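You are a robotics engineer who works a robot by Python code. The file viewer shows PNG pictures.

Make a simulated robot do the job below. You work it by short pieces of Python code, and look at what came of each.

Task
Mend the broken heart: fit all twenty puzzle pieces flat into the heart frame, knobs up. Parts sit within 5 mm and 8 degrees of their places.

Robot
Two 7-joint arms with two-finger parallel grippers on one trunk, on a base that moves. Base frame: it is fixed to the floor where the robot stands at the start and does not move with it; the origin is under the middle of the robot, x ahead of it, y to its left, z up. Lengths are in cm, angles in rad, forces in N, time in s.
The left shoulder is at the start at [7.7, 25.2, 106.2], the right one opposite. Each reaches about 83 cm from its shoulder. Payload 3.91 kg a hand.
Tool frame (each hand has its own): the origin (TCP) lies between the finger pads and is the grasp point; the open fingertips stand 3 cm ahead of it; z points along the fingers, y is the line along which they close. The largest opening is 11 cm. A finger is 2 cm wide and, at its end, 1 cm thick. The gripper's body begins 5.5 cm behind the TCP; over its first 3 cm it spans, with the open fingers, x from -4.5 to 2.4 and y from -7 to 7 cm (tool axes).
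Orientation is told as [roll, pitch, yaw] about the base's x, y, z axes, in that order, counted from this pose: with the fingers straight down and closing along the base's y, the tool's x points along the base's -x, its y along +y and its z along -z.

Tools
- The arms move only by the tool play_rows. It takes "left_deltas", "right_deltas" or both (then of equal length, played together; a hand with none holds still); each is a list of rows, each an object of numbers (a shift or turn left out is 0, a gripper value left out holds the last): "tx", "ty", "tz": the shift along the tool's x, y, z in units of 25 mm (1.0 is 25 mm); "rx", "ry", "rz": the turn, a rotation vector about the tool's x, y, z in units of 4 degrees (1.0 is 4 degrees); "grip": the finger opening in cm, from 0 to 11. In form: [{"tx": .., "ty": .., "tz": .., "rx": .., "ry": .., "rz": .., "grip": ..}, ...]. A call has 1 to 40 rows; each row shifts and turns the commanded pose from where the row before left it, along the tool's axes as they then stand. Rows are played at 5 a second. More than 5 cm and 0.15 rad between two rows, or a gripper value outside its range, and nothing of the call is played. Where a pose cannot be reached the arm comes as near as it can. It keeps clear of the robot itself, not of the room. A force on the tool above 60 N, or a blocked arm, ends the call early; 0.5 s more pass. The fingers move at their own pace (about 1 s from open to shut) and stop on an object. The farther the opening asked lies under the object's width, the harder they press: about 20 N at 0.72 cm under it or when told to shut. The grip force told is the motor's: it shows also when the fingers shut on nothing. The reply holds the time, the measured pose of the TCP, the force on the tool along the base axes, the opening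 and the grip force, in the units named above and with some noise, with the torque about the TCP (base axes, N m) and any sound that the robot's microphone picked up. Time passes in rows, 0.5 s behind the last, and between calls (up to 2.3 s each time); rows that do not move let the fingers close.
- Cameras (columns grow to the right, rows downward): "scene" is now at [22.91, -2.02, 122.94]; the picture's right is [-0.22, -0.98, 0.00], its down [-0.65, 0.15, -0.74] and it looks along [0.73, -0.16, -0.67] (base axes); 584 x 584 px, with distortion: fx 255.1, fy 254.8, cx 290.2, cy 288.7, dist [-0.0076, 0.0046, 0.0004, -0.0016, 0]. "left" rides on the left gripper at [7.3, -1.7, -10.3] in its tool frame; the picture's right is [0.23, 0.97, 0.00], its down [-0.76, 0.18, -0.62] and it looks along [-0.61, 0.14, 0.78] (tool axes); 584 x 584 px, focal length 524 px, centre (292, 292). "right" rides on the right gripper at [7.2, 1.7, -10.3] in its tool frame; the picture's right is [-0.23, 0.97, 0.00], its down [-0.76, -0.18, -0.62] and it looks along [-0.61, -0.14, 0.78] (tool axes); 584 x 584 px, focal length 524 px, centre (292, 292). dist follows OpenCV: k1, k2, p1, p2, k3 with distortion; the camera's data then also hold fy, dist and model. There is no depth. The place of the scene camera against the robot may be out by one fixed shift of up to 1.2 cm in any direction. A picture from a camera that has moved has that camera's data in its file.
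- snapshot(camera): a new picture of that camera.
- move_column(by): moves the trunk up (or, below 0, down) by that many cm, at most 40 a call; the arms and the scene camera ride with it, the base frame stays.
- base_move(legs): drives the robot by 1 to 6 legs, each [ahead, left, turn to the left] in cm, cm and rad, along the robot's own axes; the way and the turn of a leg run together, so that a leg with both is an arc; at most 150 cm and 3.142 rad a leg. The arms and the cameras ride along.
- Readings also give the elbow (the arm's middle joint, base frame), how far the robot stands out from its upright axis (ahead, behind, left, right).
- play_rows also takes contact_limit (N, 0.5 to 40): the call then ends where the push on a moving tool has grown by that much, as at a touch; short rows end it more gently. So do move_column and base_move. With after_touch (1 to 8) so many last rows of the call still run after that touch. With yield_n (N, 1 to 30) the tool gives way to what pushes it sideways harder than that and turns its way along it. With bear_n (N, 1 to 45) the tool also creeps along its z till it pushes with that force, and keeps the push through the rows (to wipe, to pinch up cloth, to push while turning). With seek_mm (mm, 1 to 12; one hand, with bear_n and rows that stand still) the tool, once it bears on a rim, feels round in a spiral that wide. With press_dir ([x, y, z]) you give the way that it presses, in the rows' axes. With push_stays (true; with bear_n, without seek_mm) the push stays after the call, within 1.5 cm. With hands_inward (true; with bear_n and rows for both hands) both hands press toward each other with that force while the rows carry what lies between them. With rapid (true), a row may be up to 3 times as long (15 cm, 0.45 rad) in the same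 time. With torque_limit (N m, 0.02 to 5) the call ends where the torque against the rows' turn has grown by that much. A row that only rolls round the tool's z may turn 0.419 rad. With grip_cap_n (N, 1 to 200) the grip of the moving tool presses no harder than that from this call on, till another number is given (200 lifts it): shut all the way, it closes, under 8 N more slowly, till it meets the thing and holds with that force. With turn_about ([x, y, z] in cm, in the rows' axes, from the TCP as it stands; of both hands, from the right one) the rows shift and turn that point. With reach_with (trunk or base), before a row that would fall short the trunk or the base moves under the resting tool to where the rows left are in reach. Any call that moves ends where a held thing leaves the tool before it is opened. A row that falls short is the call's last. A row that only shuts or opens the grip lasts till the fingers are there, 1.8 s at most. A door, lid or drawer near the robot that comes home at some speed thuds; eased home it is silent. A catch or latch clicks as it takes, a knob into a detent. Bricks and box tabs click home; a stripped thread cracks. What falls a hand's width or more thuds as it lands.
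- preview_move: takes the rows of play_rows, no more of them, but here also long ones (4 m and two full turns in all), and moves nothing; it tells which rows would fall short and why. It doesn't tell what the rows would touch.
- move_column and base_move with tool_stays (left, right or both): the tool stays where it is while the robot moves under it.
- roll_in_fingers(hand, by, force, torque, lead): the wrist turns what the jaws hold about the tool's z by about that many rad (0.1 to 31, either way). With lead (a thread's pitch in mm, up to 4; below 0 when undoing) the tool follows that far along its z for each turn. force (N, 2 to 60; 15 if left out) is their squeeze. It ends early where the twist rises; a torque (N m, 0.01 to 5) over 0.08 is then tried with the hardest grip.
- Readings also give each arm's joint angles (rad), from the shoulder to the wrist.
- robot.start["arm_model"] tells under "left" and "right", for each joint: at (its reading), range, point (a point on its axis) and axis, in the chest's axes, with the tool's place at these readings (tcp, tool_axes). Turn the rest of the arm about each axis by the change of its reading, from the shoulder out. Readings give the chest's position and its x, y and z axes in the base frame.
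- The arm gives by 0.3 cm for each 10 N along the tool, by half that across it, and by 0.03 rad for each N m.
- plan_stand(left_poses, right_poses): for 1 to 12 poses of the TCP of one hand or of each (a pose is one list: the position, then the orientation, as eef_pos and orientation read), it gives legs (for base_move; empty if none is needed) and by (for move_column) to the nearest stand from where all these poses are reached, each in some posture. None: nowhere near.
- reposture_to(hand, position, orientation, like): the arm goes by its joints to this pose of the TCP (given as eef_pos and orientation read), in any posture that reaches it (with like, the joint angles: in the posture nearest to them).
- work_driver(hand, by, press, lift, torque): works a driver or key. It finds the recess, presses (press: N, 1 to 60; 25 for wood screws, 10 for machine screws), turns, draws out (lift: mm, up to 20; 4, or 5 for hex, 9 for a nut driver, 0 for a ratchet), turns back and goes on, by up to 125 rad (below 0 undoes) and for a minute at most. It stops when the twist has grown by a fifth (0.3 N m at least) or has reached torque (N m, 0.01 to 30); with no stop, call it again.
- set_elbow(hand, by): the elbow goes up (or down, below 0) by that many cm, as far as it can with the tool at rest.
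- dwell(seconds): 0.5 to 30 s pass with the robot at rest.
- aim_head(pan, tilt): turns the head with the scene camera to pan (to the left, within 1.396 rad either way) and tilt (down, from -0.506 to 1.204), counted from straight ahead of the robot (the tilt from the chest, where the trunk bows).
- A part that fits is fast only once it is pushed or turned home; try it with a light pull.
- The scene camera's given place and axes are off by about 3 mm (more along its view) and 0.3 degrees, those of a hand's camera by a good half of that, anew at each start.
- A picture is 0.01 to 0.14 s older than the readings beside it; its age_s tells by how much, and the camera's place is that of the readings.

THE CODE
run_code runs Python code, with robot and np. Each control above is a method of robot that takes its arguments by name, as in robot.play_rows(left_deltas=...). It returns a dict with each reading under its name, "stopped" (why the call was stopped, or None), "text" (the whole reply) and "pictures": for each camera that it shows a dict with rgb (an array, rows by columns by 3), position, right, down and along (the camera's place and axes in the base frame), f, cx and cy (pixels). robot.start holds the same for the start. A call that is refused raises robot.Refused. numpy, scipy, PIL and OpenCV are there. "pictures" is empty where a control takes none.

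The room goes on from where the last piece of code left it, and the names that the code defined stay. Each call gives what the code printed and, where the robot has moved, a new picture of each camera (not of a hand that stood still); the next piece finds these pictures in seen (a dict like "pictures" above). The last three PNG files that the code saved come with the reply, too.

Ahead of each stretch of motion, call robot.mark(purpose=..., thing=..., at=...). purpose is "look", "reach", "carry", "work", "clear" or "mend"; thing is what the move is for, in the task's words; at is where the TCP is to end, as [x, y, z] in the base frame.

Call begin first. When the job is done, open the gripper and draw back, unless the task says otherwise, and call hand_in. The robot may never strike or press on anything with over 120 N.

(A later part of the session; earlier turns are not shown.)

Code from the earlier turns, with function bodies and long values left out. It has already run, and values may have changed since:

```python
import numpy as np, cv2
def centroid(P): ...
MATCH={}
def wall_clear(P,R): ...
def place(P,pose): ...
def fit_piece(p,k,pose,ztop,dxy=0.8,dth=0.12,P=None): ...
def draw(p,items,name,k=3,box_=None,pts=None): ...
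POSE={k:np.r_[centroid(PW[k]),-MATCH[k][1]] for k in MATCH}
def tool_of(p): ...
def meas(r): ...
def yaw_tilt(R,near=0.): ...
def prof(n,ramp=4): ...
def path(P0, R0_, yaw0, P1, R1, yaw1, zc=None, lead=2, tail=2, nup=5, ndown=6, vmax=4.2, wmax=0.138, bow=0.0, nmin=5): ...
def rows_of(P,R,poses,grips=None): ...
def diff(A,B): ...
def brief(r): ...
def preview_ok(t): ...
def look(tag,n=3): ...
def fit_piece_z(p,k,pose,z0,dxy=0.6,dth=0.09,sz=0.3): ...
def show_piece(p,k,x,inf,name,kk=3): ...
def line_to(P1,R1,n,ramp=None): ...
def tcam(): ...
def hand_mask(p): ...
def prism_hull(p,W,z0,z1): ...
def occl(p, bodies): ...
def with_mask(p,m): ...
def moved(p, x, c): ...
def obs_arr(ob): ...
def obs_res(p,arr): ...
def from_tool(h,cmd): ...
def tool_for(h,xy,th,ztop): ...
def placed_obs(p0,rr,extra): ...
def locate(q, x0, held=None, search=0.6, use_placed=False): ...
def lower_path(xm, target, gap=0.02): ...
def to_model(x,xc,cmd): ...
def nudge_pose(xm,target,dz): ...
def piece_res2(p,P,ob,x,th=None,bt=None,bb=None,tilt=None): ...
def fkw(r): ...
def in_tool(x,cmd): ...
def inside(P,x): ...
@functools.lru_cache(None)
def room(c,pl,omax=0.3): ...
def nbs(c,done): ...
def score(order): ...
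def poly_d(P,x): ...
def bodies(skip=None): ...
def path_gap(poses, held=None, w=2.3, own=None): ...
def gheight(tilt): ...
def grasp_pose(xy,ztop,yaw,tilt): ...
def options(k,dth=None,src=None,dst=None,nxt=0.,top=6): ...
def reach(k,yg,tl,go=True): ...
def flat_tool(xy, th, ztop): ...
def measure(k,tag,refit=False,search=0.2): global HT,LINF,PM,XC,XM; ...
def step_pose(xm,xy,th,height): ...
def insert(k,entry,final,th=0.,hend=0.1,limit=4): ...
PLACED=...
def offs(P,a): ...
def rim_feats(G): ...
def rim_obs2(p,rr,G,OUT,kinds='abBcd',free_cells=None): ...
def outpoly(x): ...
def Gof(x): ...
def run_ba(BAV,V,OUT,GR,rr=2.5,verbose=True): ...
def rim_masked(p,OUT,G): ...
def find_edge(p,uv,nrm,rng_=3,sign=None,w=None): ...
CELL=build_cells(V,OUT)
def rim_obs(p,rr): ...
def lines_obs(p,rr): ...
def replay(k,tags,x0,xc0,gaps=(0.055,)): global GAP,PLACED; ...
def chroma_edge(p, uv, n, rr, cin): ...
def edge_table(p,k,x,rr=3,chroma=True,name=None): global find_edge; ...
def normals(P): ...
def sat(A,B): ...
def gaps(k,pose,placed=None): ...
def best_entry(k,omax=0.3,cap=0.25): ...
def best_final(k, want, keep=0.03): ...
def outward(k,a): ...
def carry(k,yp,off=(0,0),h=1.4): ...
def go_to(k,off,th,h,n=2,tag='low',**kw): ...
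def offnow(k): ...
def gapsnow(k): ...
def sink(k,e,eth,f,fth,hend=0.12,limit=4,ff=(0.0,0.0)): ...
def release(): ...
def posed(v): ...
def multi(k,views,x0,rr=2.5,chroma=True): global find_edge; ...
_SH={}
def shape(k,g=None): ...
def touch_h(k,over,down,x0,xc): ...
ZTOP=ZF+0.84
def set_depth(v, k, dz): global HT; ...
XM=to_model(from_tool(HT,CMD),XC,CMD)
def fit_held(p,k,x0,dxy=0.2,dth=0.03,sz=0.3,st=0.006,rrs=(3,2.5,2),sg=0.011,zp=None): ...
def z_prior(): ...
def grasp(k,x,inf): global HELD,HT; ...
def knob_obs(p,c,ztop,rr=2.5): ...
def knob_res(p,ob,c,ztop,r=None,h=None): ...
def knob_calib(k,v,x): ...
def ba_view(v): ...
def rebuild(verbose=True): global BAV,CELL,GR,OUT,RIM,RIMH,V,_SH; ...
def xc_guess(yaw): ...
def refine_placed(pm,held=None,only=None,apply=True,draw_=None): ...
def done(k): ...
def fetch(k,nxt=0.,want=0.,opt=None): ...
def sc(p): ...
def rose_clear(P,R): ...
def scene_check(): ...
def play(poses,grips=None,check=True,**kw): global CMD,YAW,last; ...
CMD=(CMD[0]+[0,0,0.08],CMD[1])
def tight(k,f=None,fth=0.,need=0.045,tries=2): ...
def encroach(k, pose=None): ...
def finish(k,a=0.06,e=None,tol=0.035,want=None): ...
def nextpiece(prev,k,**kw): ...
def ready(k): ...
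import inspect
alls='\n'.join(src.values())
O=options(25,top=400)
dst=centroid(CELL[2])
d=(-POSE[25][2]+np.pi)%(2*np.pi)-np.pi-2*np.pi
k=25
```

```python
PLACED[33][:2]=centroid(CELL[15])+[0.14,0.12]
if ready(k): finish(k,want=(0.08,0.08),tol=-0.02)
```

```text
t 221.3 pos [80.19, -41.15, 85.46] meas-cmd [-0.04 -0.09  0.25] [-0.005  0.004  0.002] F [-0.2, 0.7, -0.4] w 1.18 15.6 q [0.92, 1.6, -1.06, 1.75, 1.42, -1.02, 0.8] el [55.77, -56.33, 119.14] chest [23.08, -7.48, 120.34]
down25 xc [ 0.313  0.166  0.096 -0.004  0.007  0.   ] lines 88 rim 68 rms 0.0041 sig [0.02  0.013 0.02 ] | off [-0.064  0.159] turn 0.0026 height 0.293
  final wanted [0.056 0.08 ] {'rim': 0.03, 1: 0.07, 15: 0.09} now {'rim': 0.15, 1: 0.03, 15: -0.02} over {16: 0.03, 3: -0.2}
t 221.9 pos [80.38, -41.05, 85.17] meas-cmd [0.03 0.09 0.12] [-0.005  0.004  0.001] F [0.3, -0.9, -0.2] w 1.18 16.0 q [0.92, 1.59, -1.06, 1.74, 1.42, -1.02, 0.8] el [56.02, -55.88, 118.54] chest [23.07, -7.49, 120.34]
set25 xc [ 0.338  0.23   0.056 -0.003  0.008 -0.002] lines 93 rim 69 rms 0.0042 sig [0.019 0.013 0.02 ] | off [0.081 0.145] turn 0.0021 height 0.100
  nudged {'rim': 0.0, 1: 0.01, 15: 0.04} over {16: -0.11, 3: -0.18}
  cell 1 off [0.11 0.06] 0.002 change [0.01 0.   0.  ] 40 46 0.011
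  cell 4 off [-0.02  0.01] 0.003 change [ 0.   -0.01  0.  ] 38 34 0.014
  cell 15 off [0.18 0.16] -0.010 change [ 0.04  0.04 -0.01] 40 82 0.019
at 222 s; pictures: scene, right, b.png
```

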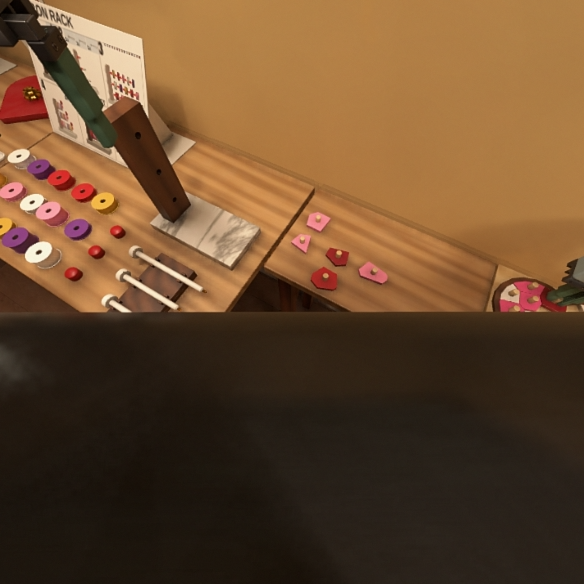

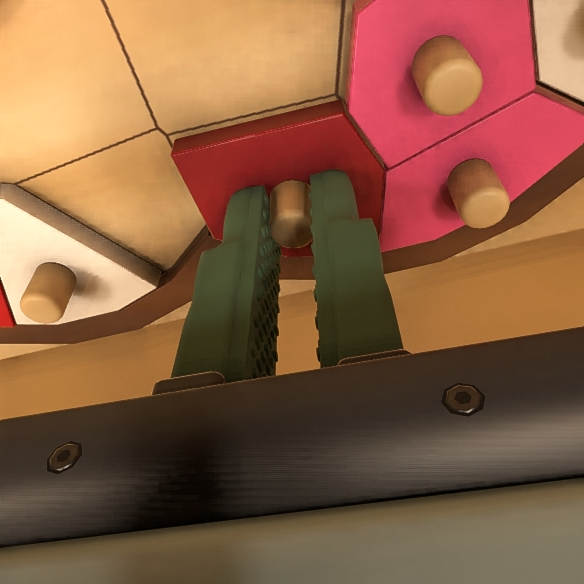

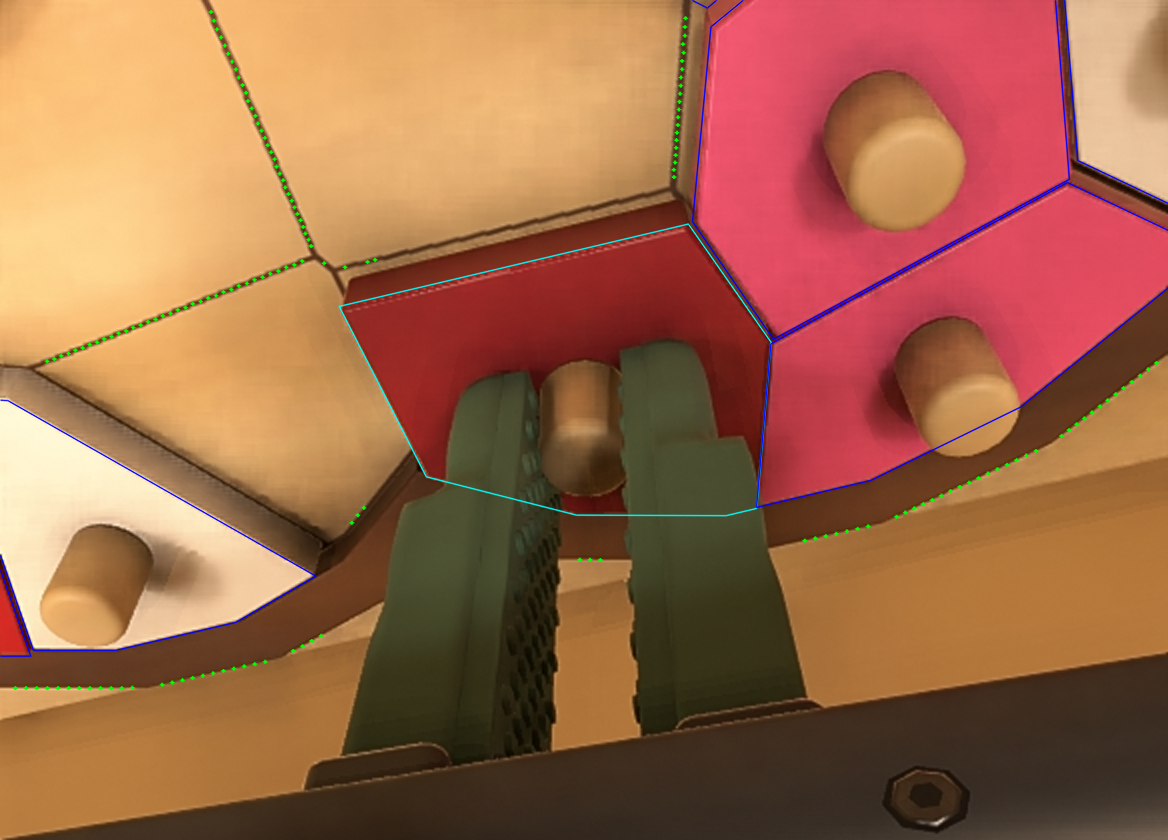

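```python
PLACED[33][:2]=centroid(CELL[15])+[0.15,0.13]; PLACED[33][2]=0
k=21; nextpiece(25,k,nxt=0.3)
```

```text
placed 25 in 2 [0.081 0.145] 0.0021 {'rim': 0.0, 1: 0.01, 15: 0.05} count 15
scene {}
plan (0.68, -0.1, 0.1, 0.2, 2.98)
reach 21 21 rows, bow 0 gap (0.53, ('finger-knob', 25, 0))
t 226.8 pos [66.43, 14.64, 88.1] meas-cmd [-0.03 -0.04  0.09] [-0.004  0.005  0.002] F [0.2, -0.7, 0.1] w 2.27 0.1 q [1.39, 0.16, -1.21, 1.39, 0.91, -1.73, 1.7] el [63.48, -15.74, 104.09] chest [22.83, -7.67, 120.59]
seen [67.078 14.849 -0.287 80.552  0.001 -0.005] expected [67.1   14.619 -0.297] 120 0.0058
t 228.4 pos [66.72, 14.88, 83.95] meas-cmd [-0.12  0.01 -0.07] [-0.003  0.007  0.006] F [0.9, 0.1, 0.9] w 1.18 17.2 q [1.34, 0.14, -1.23, 1.31, 0.86, -1.65, 1.67] el [63.01, -15.57, 102.53] chest [22.82, -7.67, 120.59]
held [67.275 14.824 -0.3   80.7    0.    -0.003] by size 80.69 by table 80.70 85 0.0055 -0.002
carry 21 23 rows, bow 0 gap (0.94, ('piece-knob', 25, 17))
t 233.2 pos [79.14, -46.18, 86.56] meas-cmd [ 0.07 -0.01  0.22] [-0.008  0.004 -0.001] F [0.1, -1.4, -0.1] w 1.18 16.6 q [0.95, 1.71, -1.18, 1.72, 1.56, -0.91, 0.38] el [53.62, -57.39, 122.26] chest [23.01, -7.44, 120.5]
in hand [0.003 0.026 0.001 0.006] [ 0. -0.] 84 0.005 0.012
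over21 xc [ 0.44   0.104  0.045 -0.006  0.006 -0.005] lines 93 rim 60 rms 0.0048 sig [0.011 0.011 0.019] | off [-0.286  0.011] turn -0.0037 height 1.470
  cell 5 off [ 0.13 -0.03] 0.003 change [0. 0. 0.] 39 27 0.012
  cell 6 off [-0.04 -0.  ] 0.008 change [ 0.   -0.01  0.  ] 8 40 0.008
  cell 1 off [0.11 0.07] 0.001 change [-0.    0.02 -0.  ] 6 25 0.007
  cell 4 off [-0.02  0.03] 0.001 change [ 0.    0.02 -0.  ] 22 11 0.008
  cell 15 off [0.16 0.13] 0.000 change [0.01 0.   0.  ] 0 13 0.024
  cell 2 off [0.15 0.22] 0.006 change [0.07 0.08 0.  ] 39 56 0.017
entry [-0.296  0.048] 6.329270050056657e-07 {'rim': 0.29, 4: 0.24, 2: 0.25} now {'rim': 0.3, 4: 0.2, 2: 0.28}
at 233 s; pictures: scene, right, a.png, b.png
```

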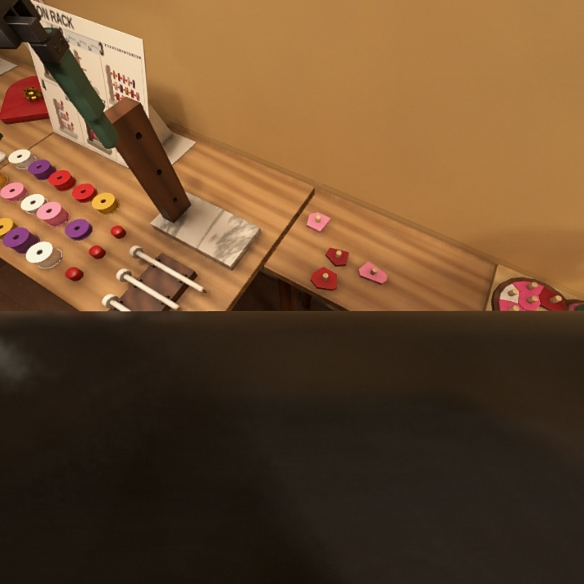

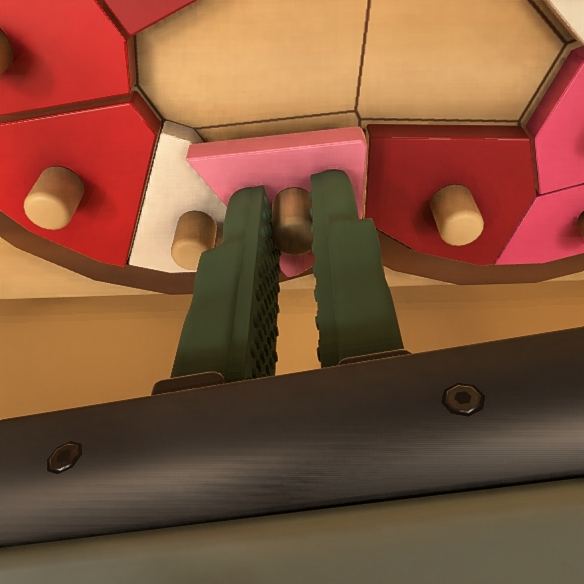

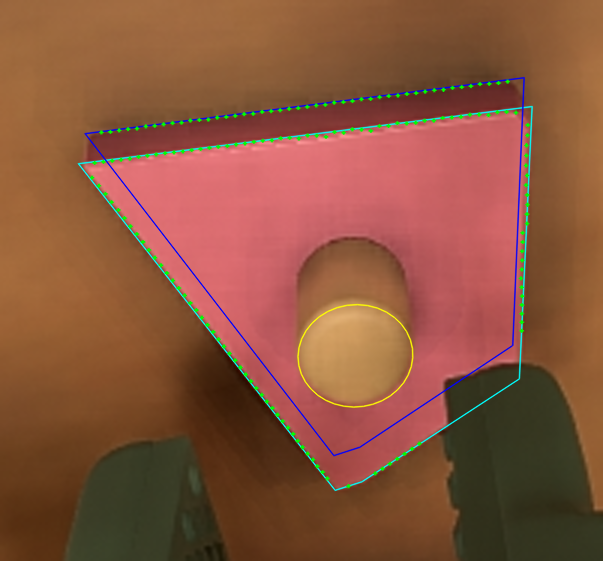

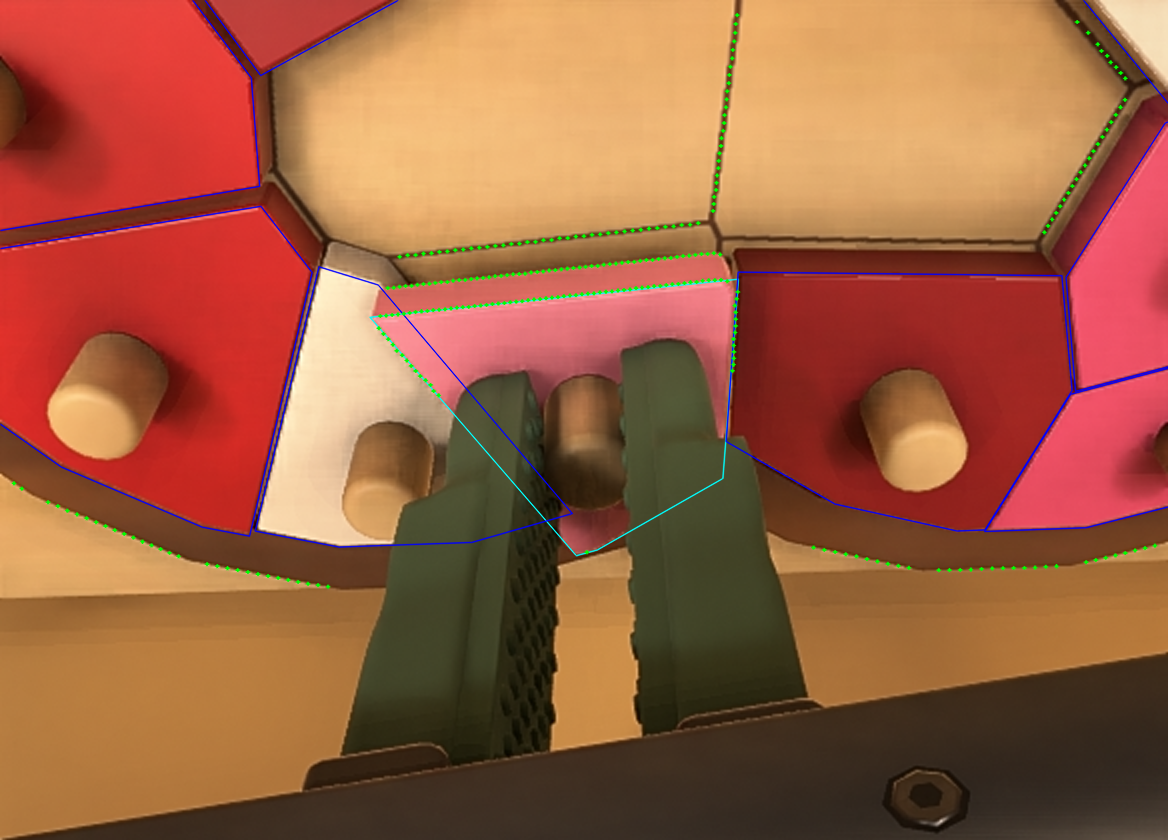

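```python
PLACED[25][:2]=centroid(CELL[2])+[0.10,0.16]
if ready(k): finish(k,want=(0.06,0.08),tol=0.0)
```

```text
t 234.9 pos [79.35, -46.13, 85.29] meas-cmd [-0.03 -0.01  0.29] [-0.009  0.004  0.003] F [0.2, 0.2, 0.7] w 1.18 16.7 q [0.94, 1.69, -1.18, 1.7, 1.55, -0.89, 0.37] el [53.93, -57.28, 121.46] chest [23.0, -7.44, 120.5]
down21 xc [ 0.257  0.091  0.037 -0.007  0.007 -0.001] lines 61 rim 61 rms 0.0079 sig [0.04  0.014 0.029] | off [-0.16   0.042] turn 0.0044 height 0.121
  final wanted [0.024 0.055] {'rim': 0.03, 4: 0.09, 2: 0.18} now {'rim': 0.18, 4: 0.16, 2: 0.2} over {17: 0.12}
t 235.9 pos [79.62, -46.18, 85.17] meas-cmd [ 0.05 -0.07  0.16] [-0.005  0.006  0.001] F [0.0, -0.2, 1.2] w 1.18 16.9 q [0.94, 1.68, -1.18, 1.69, 1.56, -0.89, 0.37] el [54.1, -57.08, 121.17] chest [22.98, -7.45, 120.5]
set21 xc [ 0.273  0.103  0.018 -0.006  0.007 -0.002] lines 59 rim 61 rms 0.0074 sig [0.032 0.013 0.024] | off [0.04  0.067] turn -0.0020 height 0.121
  nudged {'rim': 0.01, 4: 0.08, 2: 0.17} over {17: -0.08}
  cell 5 off [ 0.13 -0.03] 0.004 change [ 0.01 -0.    0.  ] 34 22 0.012
  cell 6 off [-0.04 -0.  ] 0.008 change [-0. -0.  0.] 0 34 0.002
  cell 1 off [0.11 0.07] 0.001 change [0. 0. 0.] 0 21 0.004
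  cell 4 off [-0.01  0.02] -0.000 change [ 0.01 -0.01 -0.  ] 18 12 0.011
  cell 2 off [0.15 0.22] 0.011 change [0.05 0.06 0.  ] 40 58 0.015
at 236 s; pictures: scene, right, b.png
```

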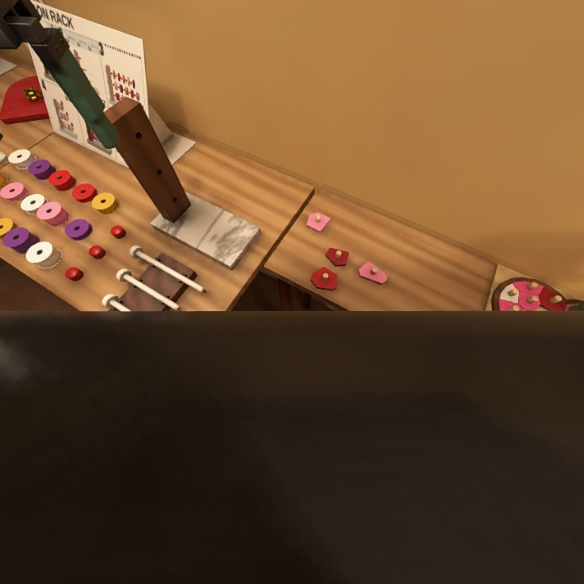

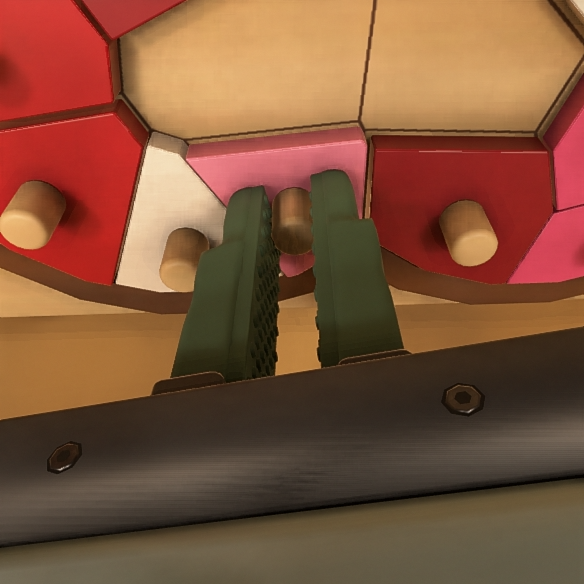

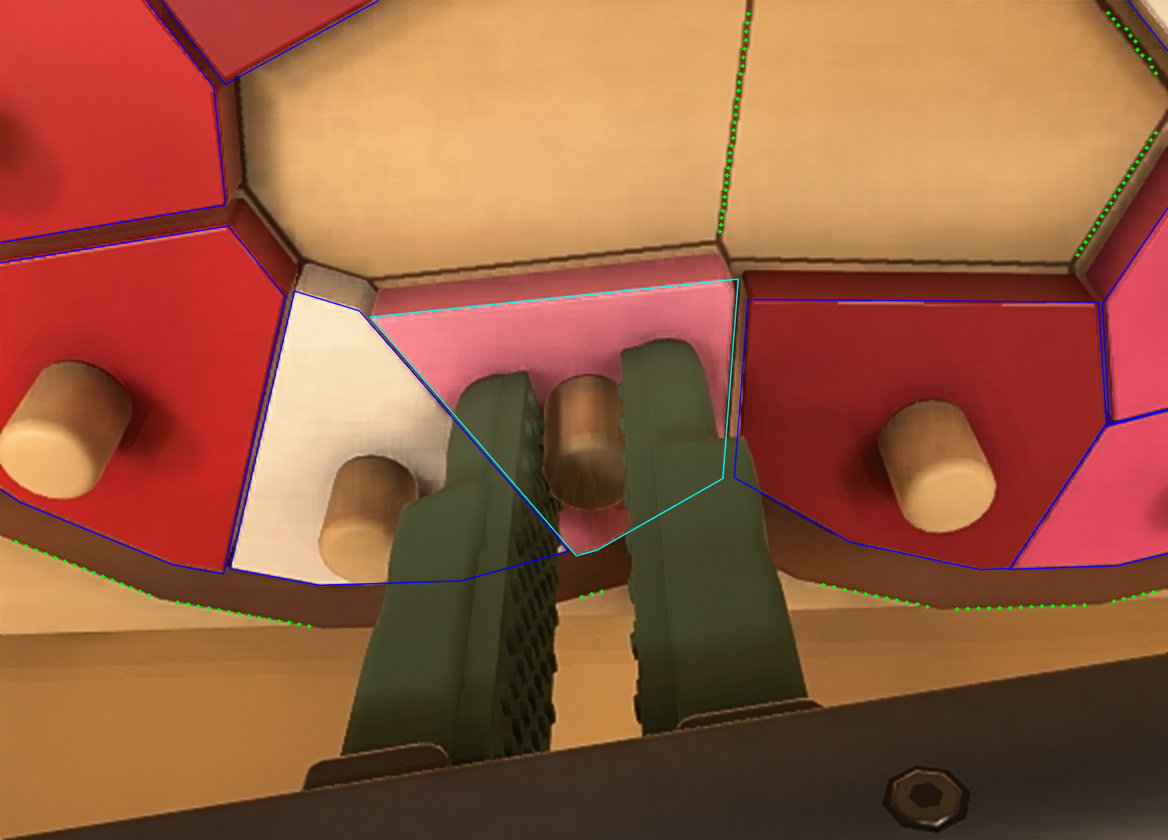

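```python
PLACED[25][:2]=centroid(CELL[2])+[0.11,0.17]; PLACED[25][2]=0.004
keep={a:b.copy() for a,b in PLACED.items()}
PLACED[21]=np.r_[XM[:3],ZTOP]
base={a:b.copy() for a,b in PLACED.items()}
for order in ((22,23,31,12),(23,22,31,12),(23,22,12,31),(22,23,12,31)):
    PLACED.clear(); PLACED.update({a:b.copy() for a,b in base.items()})
    for kk in order:
        e=best_entry(kk); w={22:(0.1,0.12),23:(0.06,-0.04),31:(-0.08,0.05),12:(0.05,0.0)}[kk]; f=best_final(kk,np.array(w))
        print(kk,'entry',e[0],e[2],'final',f[0],f[2]); PLACED[kk]=np.r_[centroid(CELL[MATCH[kk][0]])+f[0],f[1],ZTOP]
    print()
PLACED.clear(); PLACED.update(keep)
```

```text
22 entry [0.018 0.168] {15: 0.1, 20: 0.08, 2: 0.17, 3: 0.07} final [0.1   0.146] {15: 0.09, 20: 0.15, 2: 0.1, 3: 0.03}
23 entry [-0.013  0.103] {18: 0.12, 5: 0.28, 6: 0.19, 4: 0.12, 2: 0.51, 3: 0.13, 16: 0.13} final [ 0.039 -0.032] {18: 0.11, 5: 0.13, 6: 0.07, 4: 0.03, 2: 0.46, 3: 0.09, 16: 0.26}
31 entry [0.086 0.023] {'rim': 0.12, 10: 0.11, 9: 0.13, 12: 0.11} final [-0.042  0.03 ] {'rim': 0.03, 10: 0.03, 9: 0.16, 12: 0.19}
12 entry [0.025 0.107] {18: 0.11, 9: 0.22, 12: 0.13, 20: 0.12, 16: 0.17, 17: 0.18, 11: 0.12} final [0.044 0.024] {18: 0.03, 9: 0.18, 12: 0.21, 20: 0.19, 16: 0.18, 17: 0.12, 11: 0.17}

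23 entry [-0.053  0.295] {18: 0.16, 5: 0.47, 6: 0.38, 4: 0.23, 2: 0.53, 3: 0.16} final [ 0.039 -0.032] {18: 0.11, 5: 0.13, 6: 0.07, 4: 0.03, 2: 0.46, 3: 0.09}
22 entry [0.018 0.168] {15: 0.1, 20: 0.08, 2: 0.17, 3: 0.07, 17: 0.28} final [0.1   0.146] {15: 0.09, 20: 0.15, 2: 0.1, 3: 0.03, 17: 0.26}
31 entry [0.086 0.023] {'rim': 0.12, 10: 0.11, 9: 0.13, 12: 0.11} final [-0.042  0.03 ] {'rim': 0.03, 10: 0.03, 9: 0.16, 12: 0.19}
12 entry [0.025 0.107] {18: 0.11, 9: 0.22, 12: 0.13, 20: 0.12, 17: 0.18, 16: 0.17, 11: 0.12} final [0.044 0.024] {18: 0.03, 9: 0.18, 12: 0.21, 20: 0.19, 17: 0.12, 16: 0.18, 11: 0.17}

23 entry [-0.053  0.295] {18: 0.16, 5: 0.47, 6: 0.38, 4: 0.23, 2: 0.53, 3: 0.16} final [ 0.039 -0.032] {18: 0.11, 5: 0.13, 6: 0.07, 4: 0.03, 2: 0.46, 3: 0.09}
22 entry [0.018 0.168] {15: 0.1, 20: 0.08, 2: 0.17, 3: 0.07, 17: 0.28} final [0.1   0.146] {15: 0.09, 20: 0.15, 2: 0.1, 3: 0.03, 17: 0.26}
12 entry [-0.036  0.099] {18: 0.12, 9: 0.16, 12: 0.12, 20: 0.16, 17: 0.23, 16: 0.23} final [0.044 0.024] {18: 0.03, 9: 0.18, 12: 0.21, 20: 0.19, 17: 0.12, 16: 0.18}
31 entry [0.046 0.035] {'rim': 0.09, 10: 0.09, 9: 0.15, 12: 0.13, 19: 0.09} final [-0.042  0.03 ] {'rim': 0.03, 10: 0.03, 9: 0.16, 12: 0.19, 19: 0.17}

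22 entry [0.018 0.168] {15: 0.1, 20: 0.08, 2: 0.17, 3: 0.07} final [0.1   0.146] {15: 0.09, 20: 0.15, 2: 0.1, 3: 0.03}
23 entry [-0.013  0.103] {18: 0.12, 5: 0.28, 6: 0.19, 4: 0.12, 2: 0.51, 3: 0.13, 16: 0.13} final [ 0.039 -0.032] {18: 0.11, 5: 0.13, 6: 0.07, 4: 0.03, 2: 0.46, 3: 0.09, 16: 0.26}
12 entry [-0.036  0.099] {18: 0.12, 9: 0.16, 12: 0.12, 20: 0.16, 16: 0.23, 17: 0.23} final [0.044 0.024] {18: 0.03, 9: 0.18, 12: 0.21, 20: 0.19, 16: 0.18, 17: 0.12}
31 entry [0.046 0.035] {'rim': 0.09, 10: 0.09, 9: 0.15, 12: 0.13, 19: 0.09} final [-0.042  0.03 ] {'rim': 0.03, 10: 0.03, 9: 0.16, 12: 0.19, 19: 0.17}
at 236 s; pictures: none, as the robot has not moved
```

```python
for c in (3,16,2,17): print(c,CELL[c].round(2).tolist())
print(place(shape(21),XM[:3]).round(2).tolist())
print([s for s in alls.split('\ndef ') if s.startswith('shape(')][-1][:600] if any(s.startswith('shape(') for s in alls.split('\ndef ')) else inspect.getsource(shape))
```

```text
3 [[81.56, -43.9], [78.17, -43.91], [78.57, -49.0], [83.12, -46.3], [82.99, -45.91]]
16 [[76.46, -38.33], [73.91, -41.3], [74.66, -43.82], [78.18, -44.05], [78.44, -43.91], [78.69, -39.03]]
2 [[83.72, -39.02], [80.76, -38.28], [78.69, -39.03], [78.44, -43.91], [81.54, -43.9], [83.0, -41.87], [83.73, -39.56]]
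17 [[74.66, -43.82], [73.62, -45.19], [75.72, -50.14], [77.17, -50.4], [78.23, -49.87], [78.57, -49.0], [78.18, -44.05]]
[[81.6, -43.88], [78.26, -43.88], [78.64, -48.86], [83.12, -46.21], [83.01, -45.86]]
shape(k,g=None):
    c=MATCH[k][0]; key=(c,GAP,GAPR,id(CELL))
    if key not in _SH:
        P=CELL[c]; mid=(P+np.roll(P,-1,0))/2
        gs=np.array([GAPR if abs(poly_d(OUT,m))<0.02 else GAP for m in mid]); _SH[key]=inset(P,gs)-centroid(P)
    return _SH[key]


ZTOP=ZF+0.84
at 236 s; pictures: none, as the robot has not moved
```

```python
c0=centroid(CELL[3]); CELL[3]=np.array([CELL[3][0],CELL[16][4],CELL[16][3],*CELL[3][2:]]); _SH.clear(); print(centroid(CELL[3])-c0)
print(options(23,nxt=0.3,want=-0.1))
k=23; nextpiece(21,k,nxt=0.3)
```

```text
[ 0.002 -0.002]
[(0.41, 0.05, -0.1, 0.33, 3.08), (0.41, 0.1, -0.1, 0.38, 3.11), (0.42, 0.15, -0.1, 0.43, 3.15)]
placed 21 in 3 [0.037 0.069] -0.002 {'rim': 0.01, 4: 0.1, 2: 0.18} count 16
scene {}
plan (0.41, 0.05, 0.0, 0.33, 5.1)
reach 23 18 rows, bow 0 gap (0.53, ('finger-knob', 21, 0))
t 240.2 pos [67.8, -3.98, 88.01] meas-cmd [0.   0.03 0.06] [-0.005  0.003 -0.004] F [-0.6, -0.3, -0.1] w 2.28 0.1 q [1.22, 0.71, -1.11, 1.93, 1.09, -1.72, 1.54] el [65.79, -34.56, 103.99] chest [22.88, -7.62, 120.62]
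seen [67.86  -3.889 -0.284 80.557 -0.    -0.001] expected [67.798 -4.006 -0.279] 116 0.0069
t 241.8 pos [67.78, -3.87, 84.07] meas-cmd [-0.08  0.02  0.11] [-0.005  0.003 -0.004] F [0.6, -0.6, -0.2] w 1.18 16.2 q [1.17, 0.69, -1.14, 1.87, 1.02, -1.65, 1.51] el [64.75, -34.48, 102.46] chest [22.88, -7.61, 120.62]
held [68.013 -3.888 -0.288 80.48   0.002  0.001] by size 80.46 by table 80.51 108 0.0052 0.002
carry 23 19 rows, bow 0 gap (1.41, ('piece-knob', 21, 15))
t 245.9 pos [75.71, -46.74, 86.67] meas-cmd [-0.06 -0.05  0.18] [-0.009  0.003  0.   ] F [0.1, 0.7, -0.1] w 1.18 16.2 q [0.91, 1.75, -1.18, 1.77, 1.61, -0.96, 0.23] el [52.88, -58.03, 123.52] chest [22.85, -7.65, 120.71]
in hand [-0.014 -0.009  0.002 -0.001] [-0.001  0.001] 108 0.0048 -0.008
over23 xc [ 0.383  0.025  0.165 -0.005  0.006 -0.001] lines 48 rim 32 rms 0.003 sig [0.027 0.059 0.041] | off [-0.124  0.206] turn 0.0018 height 1.579
  cell 18 off [-0.04  0.07] 0.001 change [-0. -0.  0.] 40 103 0.011
  cell 5 off [ 0.13 -0.03] 0.003 change [-0.  0. -0.] 40 35 0.012
  cell 7 off [-0.04  0.11] -0.011 change [ 0.03 -0.02 -0.  ] 11 42 0.010
  cell 6 off [-0.02 -0.01] 0.008 change [ 0.02 -0.01 -0.  ] 40 55 0.010
  cell 15 off [0.23 0.18] 0.004 change [0.07 0.05 0.  ] 18 21 0.021
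  cell 20 off [-0.04  0.17] 0.000 change [-0.06  0.01 -0.  ] 11 9 0.003
  cell 2 off [0.15 0.18] 0.003 change [ 0.04  0.01 -0.  ] 29 10 0.022
  cell 3 off [0.08 0.06] -0.002 change [ 0.04 -0.01 -0.  ] 17 2 0.015
entry [-0.037  0.297] 8.963133239176428e-07 {18: 0.18, 5: 0.46, 6: 0.39, 4: 0.22, 2: 0.56, 3: 0.18} now {18: 0.06, 5: 0.42, 6: 0.28, 4: 0.26, 3: 0.27}
at 246 s; pictures: scene, right, a.png, b.png
```

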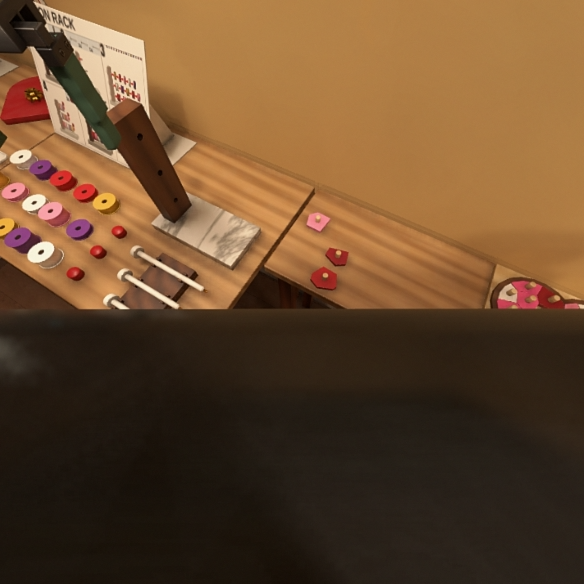

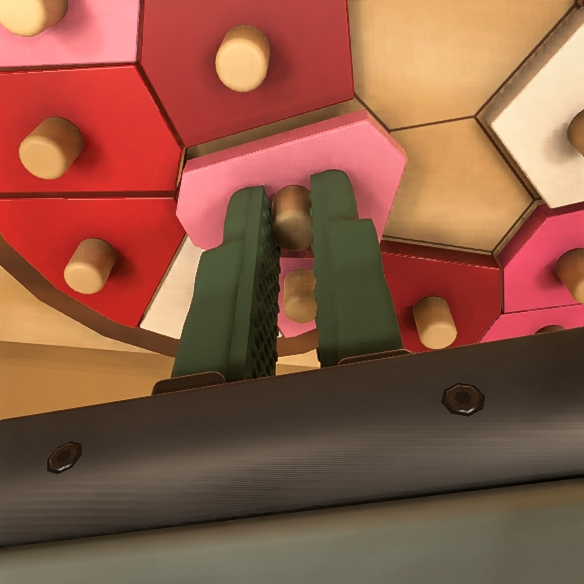

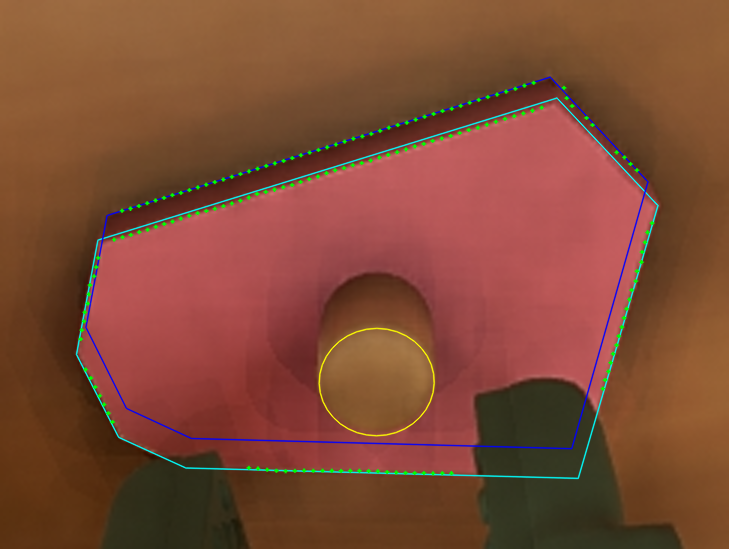

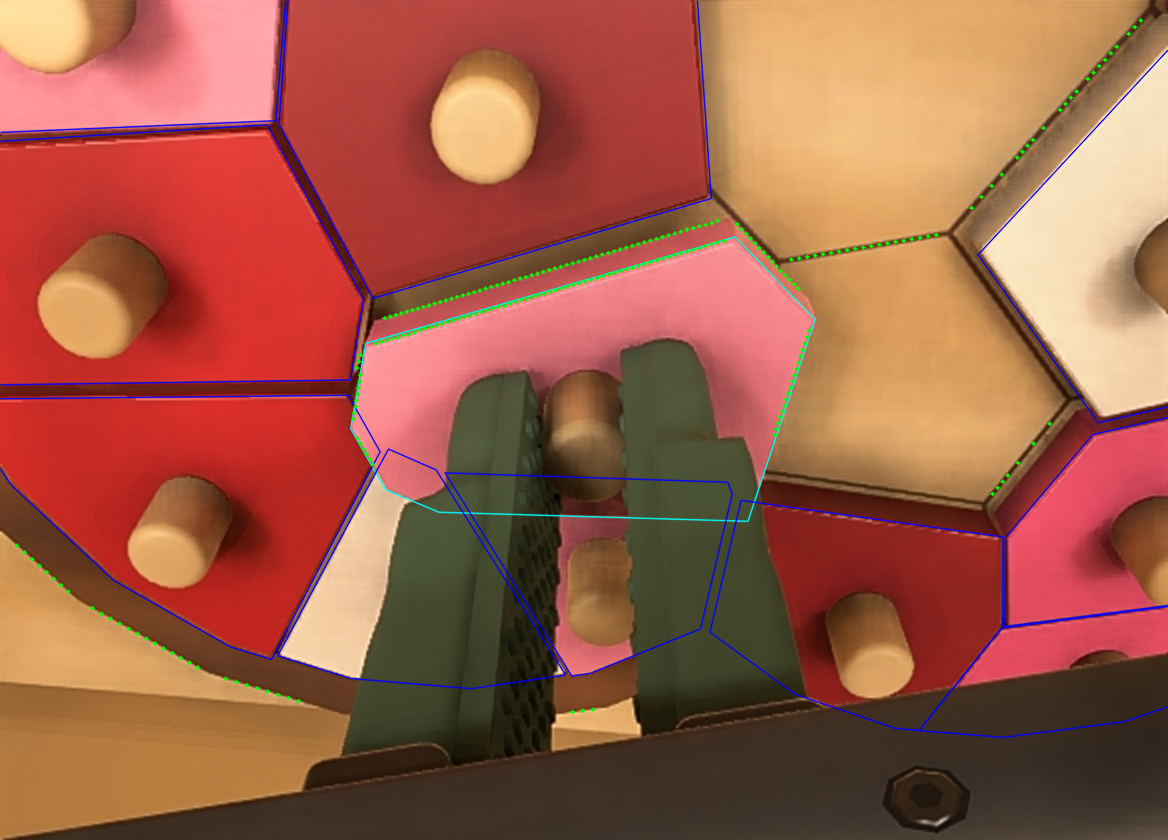

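```python
PLACED[33][:2]=centroid(CELL[15])+[0.15,0.13]; PLACED[13][:2]=centroid(CELL[20])+[0.0,0.155]; PLACED[25][:2]=centroid(CELL[2])+[0.11,0.17]; PLACED[21][:2]=centroid(CELL[3])+[0.05,0.065]
if ready(k): finish(k,want=(0.05,-0.04),tol=0.0)
```

```text
t 247.4 pos [75.94, -46.99, 85.24] meas-cmd [ 0.01 -0.06  0.2 ] [-0.007  0.002  0.005] F [0.2, -0.6, 0.1] w 1.18 15.6 q [0.9, 1.72, -1.2, 1.74, 1.6, -0.93, 0.22] el [53.41, -57.42, 122.8] chest [22.85, -7.65, 120.72]
down23 xc [ 0.379 -0.037  0.102 -0.006  0.005  0.002] lines 48 rim 28 rms 0.0032 sig [0.028 0.041 0.035] | off [ 0.033 -0.097] turn 0.0011 height 0.068
  final wanted [ 0.036 -0.035] {18: 0.11, 5: 0.13, 6: 0.07, 4: 0.03, 2: 0.46, 3: 0.11} now {18: 0.09, 5: 0.07, 6: 0.01, 4: 0.0, 2: 0.52, 3: 0.11} over {19: -0.13, 16: -0.14}
  cell 18 off [-0.02  0.08] 0.003 change [0.02 0.02 0.  ] 40 51 0.011
  cell 5 off [ 0.14 -0.03] 0.002 change [ 0.  0. -0.] 39 33 0.012
  cell 7 off [-0.03  0.09] -0.012 change [ 0.   -0.02 -0.  ] 11 41 0.009
  cell 6 off [-0.02 -0.03] 0.008 change [ 0.   -0.02  0.  ] 38 55 0.011
  cell 2 off [0.14 0.17] 0.004 change [ 0.03 -0.    0.  ] 20 4 0.021
  cell 3 off [0.08 0.08] -0.003 change [ 0.03  0.01 -0.  ] 15 3 0.021
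at 247 s; pictures: scene, right, b.png
```

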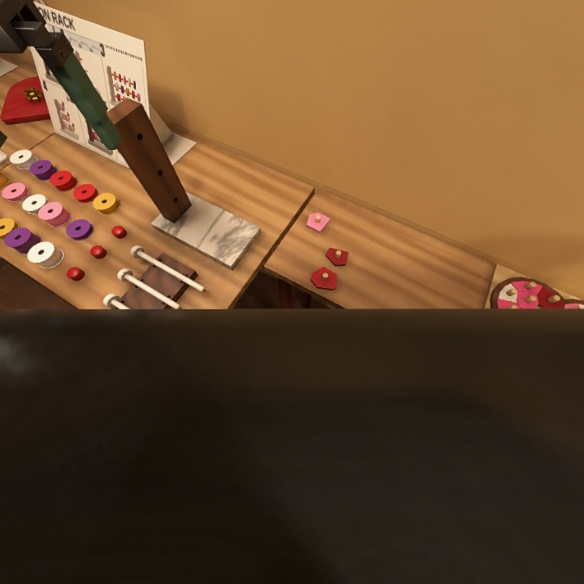

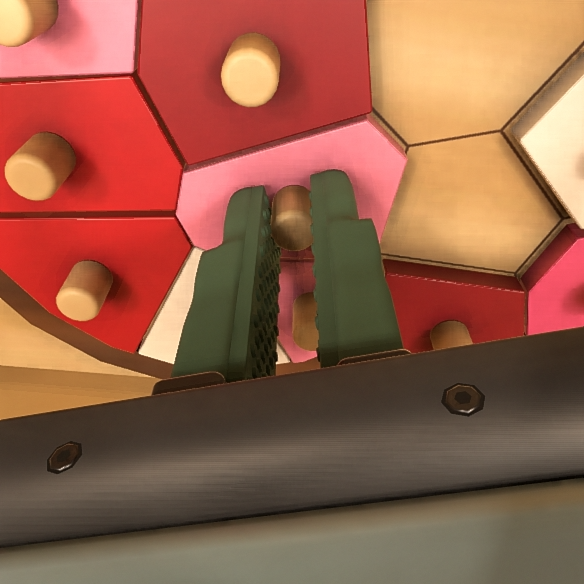

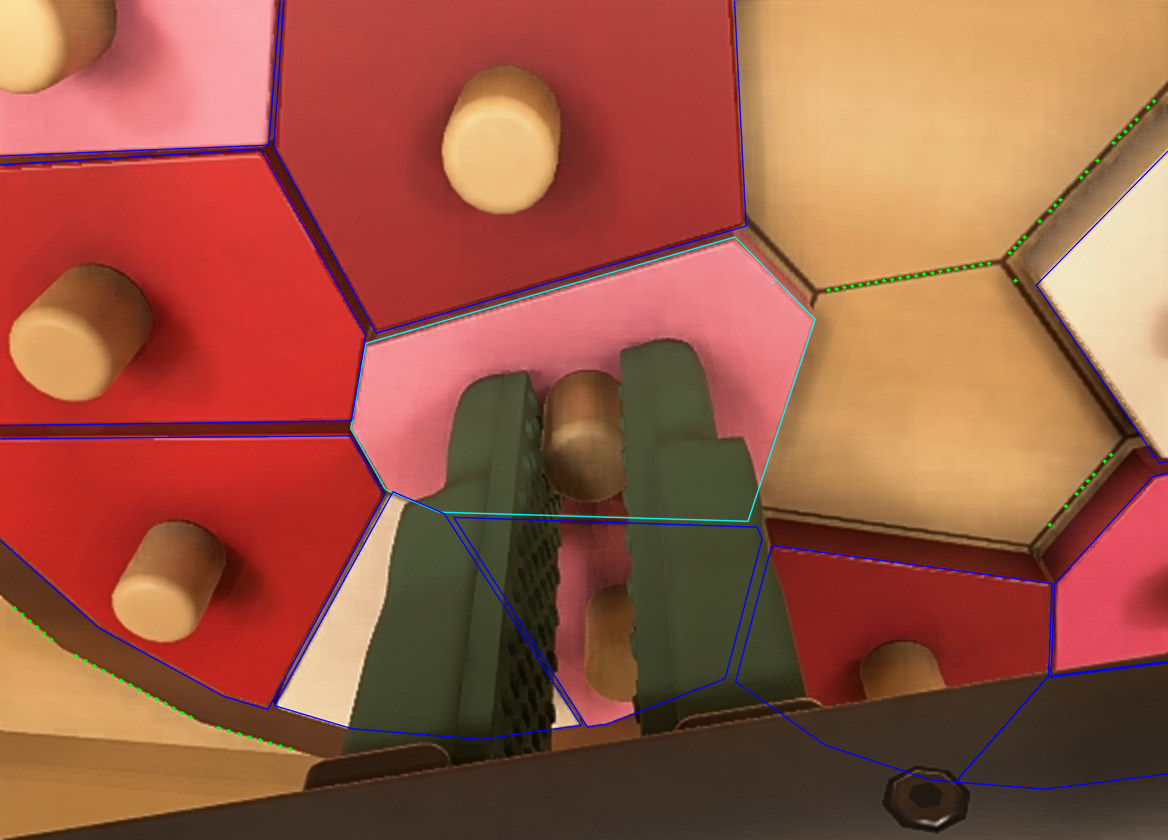

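```python
PLACED[25][:2]=centroid(CELL[2])+[0.11,0.17]; PLACED[21][:2]=centroid(CELL[3])+[0.05,0.065]
k=22; d=-POSE[22][2]; print(wall_clear(*grasp_pose(centroid(CELL[16]),81.6,0.7,0)))
nextpiece(23,k,opt=(0,1.0,0.0,round(1.0+d,2)))
```

```text
4.11982000985553
placed 23 in 17 [ 0.033 -0.097] 0.0011 {18: 0.06, 5: 0.07, 6: 0.03, 4: 0.0, 2: 0.52, 3: 0.11} count 17
scene {}
plan (0, 1.0, 0.0, np.float64(0.7))
reach 22 20 rows, bow 0 gap (0.54, ('finger-knob', 23, 0))
t 252.0 pos [67.72, 5.42, 88.05] meas-cmd [-0.    0.16  0.1 ] [-0.011  0.005 -0.003] F [-0.9, 0.1, -0.2] w 2.27 0.0 q [1.32, 0.44, -1.18, 1.66, 1.06, -1.73, 0.6] el [66.02, -24.97, 103.92] chest [22.69, -7.63, 120.89]
seen [67.757  5.43   0.293 80.443  0.004 -0.002] expected [67.721  5.257  0.297] 114 0.0104
t 253.7 pos [67.66, 5.3, 83.95] meas-cmd [-0.1  -0.13  0.11] [-0.004  0.011 -0.003] F [-0.1, 0.6, 1.1] w 1.17 16.3 q [1.29, 0.44, -1.22, 1.6, 1.02, -1.64, 0.58] el [65.41, -25.15, 102.41] chest [22.79, -7.57, 120.73]
held [67.804  5.499  0.297 80.448  0.003 -0.003] by size 80.42 by table 80.46 85 0.0096 -0.004
carry 22 20 rows, bow 0 gap (0.74, ('piece-knob', 33, 15))
t 258.1 pos [76.27, -41.54, 86.57] meas-cmd [ 0.22 -0.12  0.17] [-0.002  0.004  0.003] F [-0.1, -0.3, 0.2] w 1.17 16.6 q [0.87, 1.67, -1.06, 1.83, 1.51, -1.04, 0.03] el [54.35, -57.12, 121.34] chest [22.79, -7.56, 120.74]
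in hand [ 0.001 -0.014 -0.    -0.001] [-0.001 -0.   ] 91 0.0035 -0.004
over22 xc [ 0.471 -0.062 -0.006 -0.003  0.005  0.   ] lines 53 rim 32 rms 0.0031 sig [0.013 0.022 0.043] | off [ 0.013 -0.012] turn 0.0007 height 1.398
  cell 4 off [0.01 0.  ] 0.002 change [ 0.02 -0.02  0.  ] 14 24 0.010
  cell 14 off [-0.07  0.12] 0.006 change [0.02 0.01 0.  ] 20 17 0.003
  cell 13 off [0.03 0.13] 0.004 change [ 0.02  0.01 -0.  ] 30 32 0.014
  cell 15 off [0.15 0.23] 0.004 change [0.  0.1 0. ] 17 22 0.023
  cell 12 off [-0.03  0.12] -0.002 change [-0.03 -0.02 -0.  ] 16 15 0.006
  cell 20 off [-0.07  0.15] 0.001 change [-0.07 -0.    0.  ] 40 51 0.010
  cell 3 off [0.04 0.08] -0.009 change [-0.01  0.02 -0.01] 39 59 0.013
  cell 17 off [ 0.01 -0.1 ] 0.007 change [-0.02 -0.01  0.01] 40 63 0.014
entry [0.021 0.151] 6.625077868401755e-07 {15: 0.2, 20: 0.15, 2: 0.17, 3: 0.15, 17: 0.33} now {15: 0.36, 20: 0.26, 2: 0.17, 3: 0.01, 17: 0.17}
at 258 s; pictures: scene, right, a.png, b.png
```

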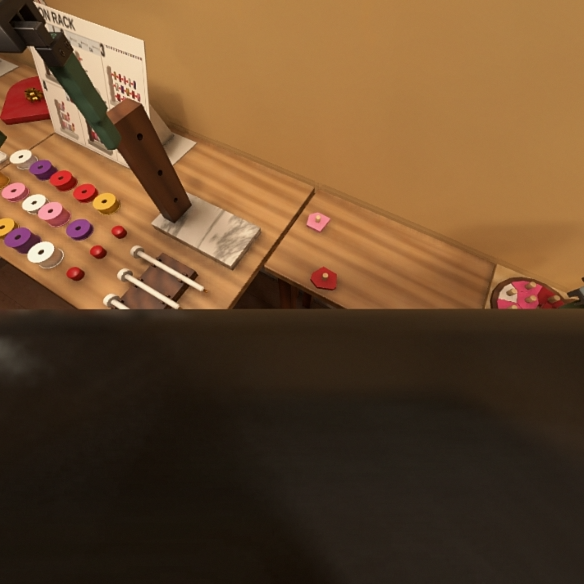

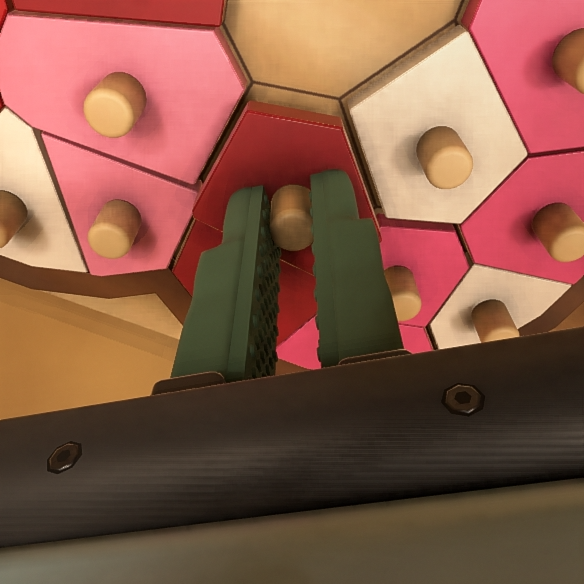

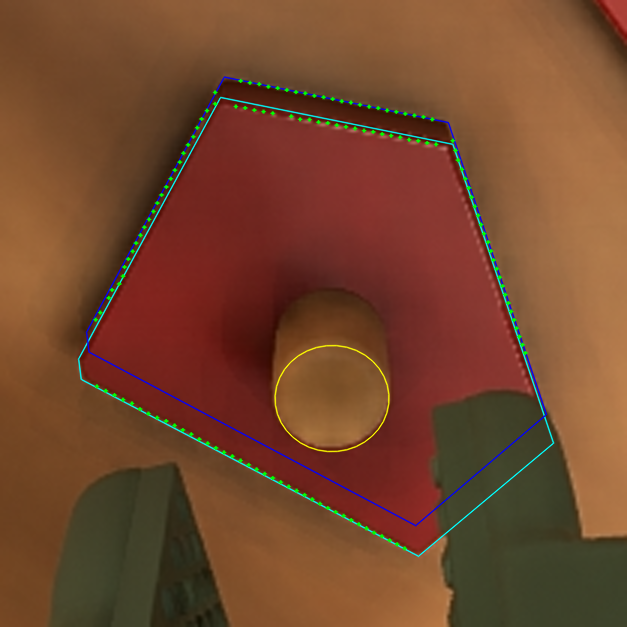

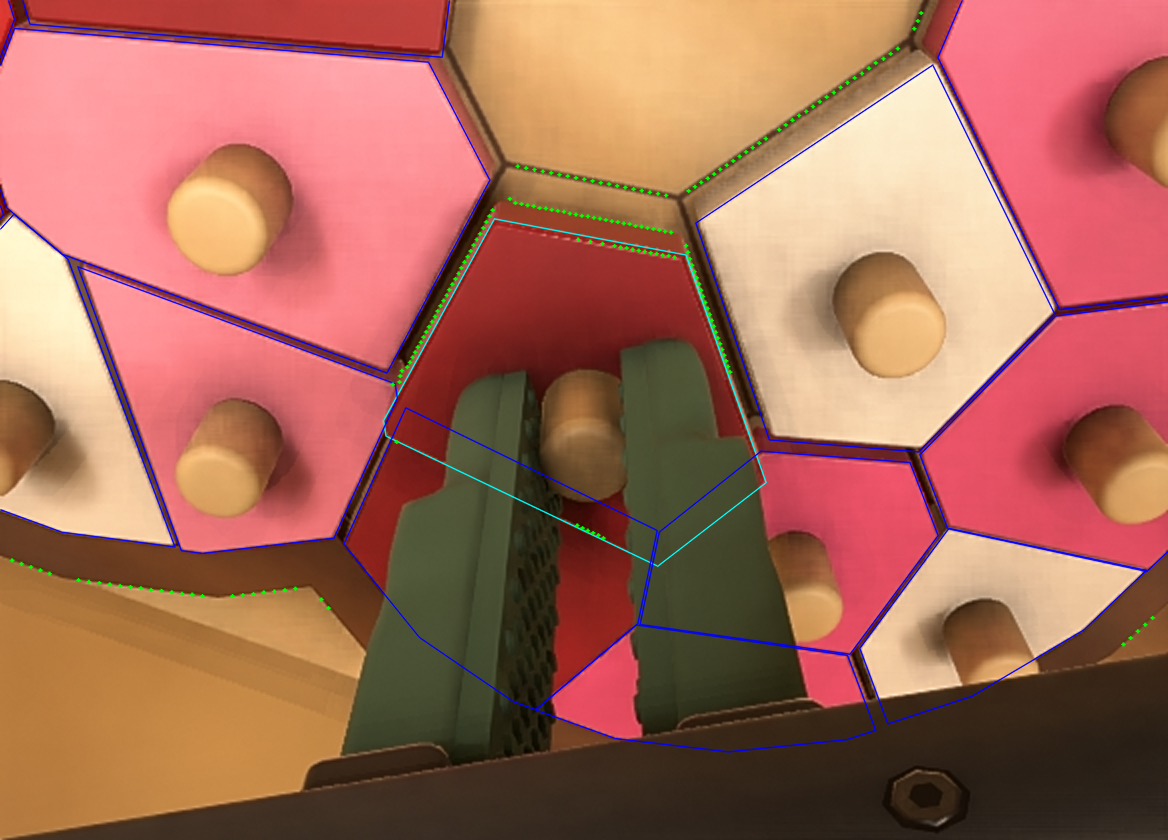

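```python
PLACED[33][:2]=centroid(CELL[15])+[0.15,0.16]
if ready(k): finish(k,e=(0.02,0.135),want=(0.09,0.12),tol=0.0)
```

```text
t 259.6 pos [76.29, -41.36, 85.4] meas-cmd [ 0.16 -0.07  0.27] [-0.002  0.004  0.004] F [-0.3, -0.6, -0.9] w 1.17 16.5 q [0.86, 1.64, -1.07, 1.82, 1.49, -1.03, 0.03] el [55.19, -56.71, 120.25] chest [22.79, -7.56, 120.74]
down22 xc [ 0.668 -0.034 -0.166 -0.003  0.005  0.005] lines 4 rim 24 rms 0.0064 sig [0.219 0.083 0.203] | off [0.287 0.148] turn 0.0054 height -0.030
  final wanted [0.09 0.12] {15: 0.14, 20: 0.23, 2: 0.1, 3: 0.09, 17: 0.31} now {15: 0.06, 20: 0.35, 2: -0.09, 3: 0.03, 17: 0.36} over {19: -0.36}
  cell 4 off [0.03 0.01] 0.002 change [0.02 0.01 0.  ] 0 17 0.010
  cell 13 off [0.04 0.11] 0.005 change [ 0.01 -0.01  0.  ] 13 30 0.013
  cell 20 off [-0.06  0.12] 0.003 change [ 0.01 -0.03  0.  ] 18 40 0.012
  cell 3 off [0.06 0.09] -0.010 change [ 0.02  0.   -0.  ] 40 61 0.016
  cell 17 off [ 0.1 -0.1] 0.011 change [0.09 0.   0.  ] 31 60 0.012
at 260 s; pictures: scene, right, b.png
```

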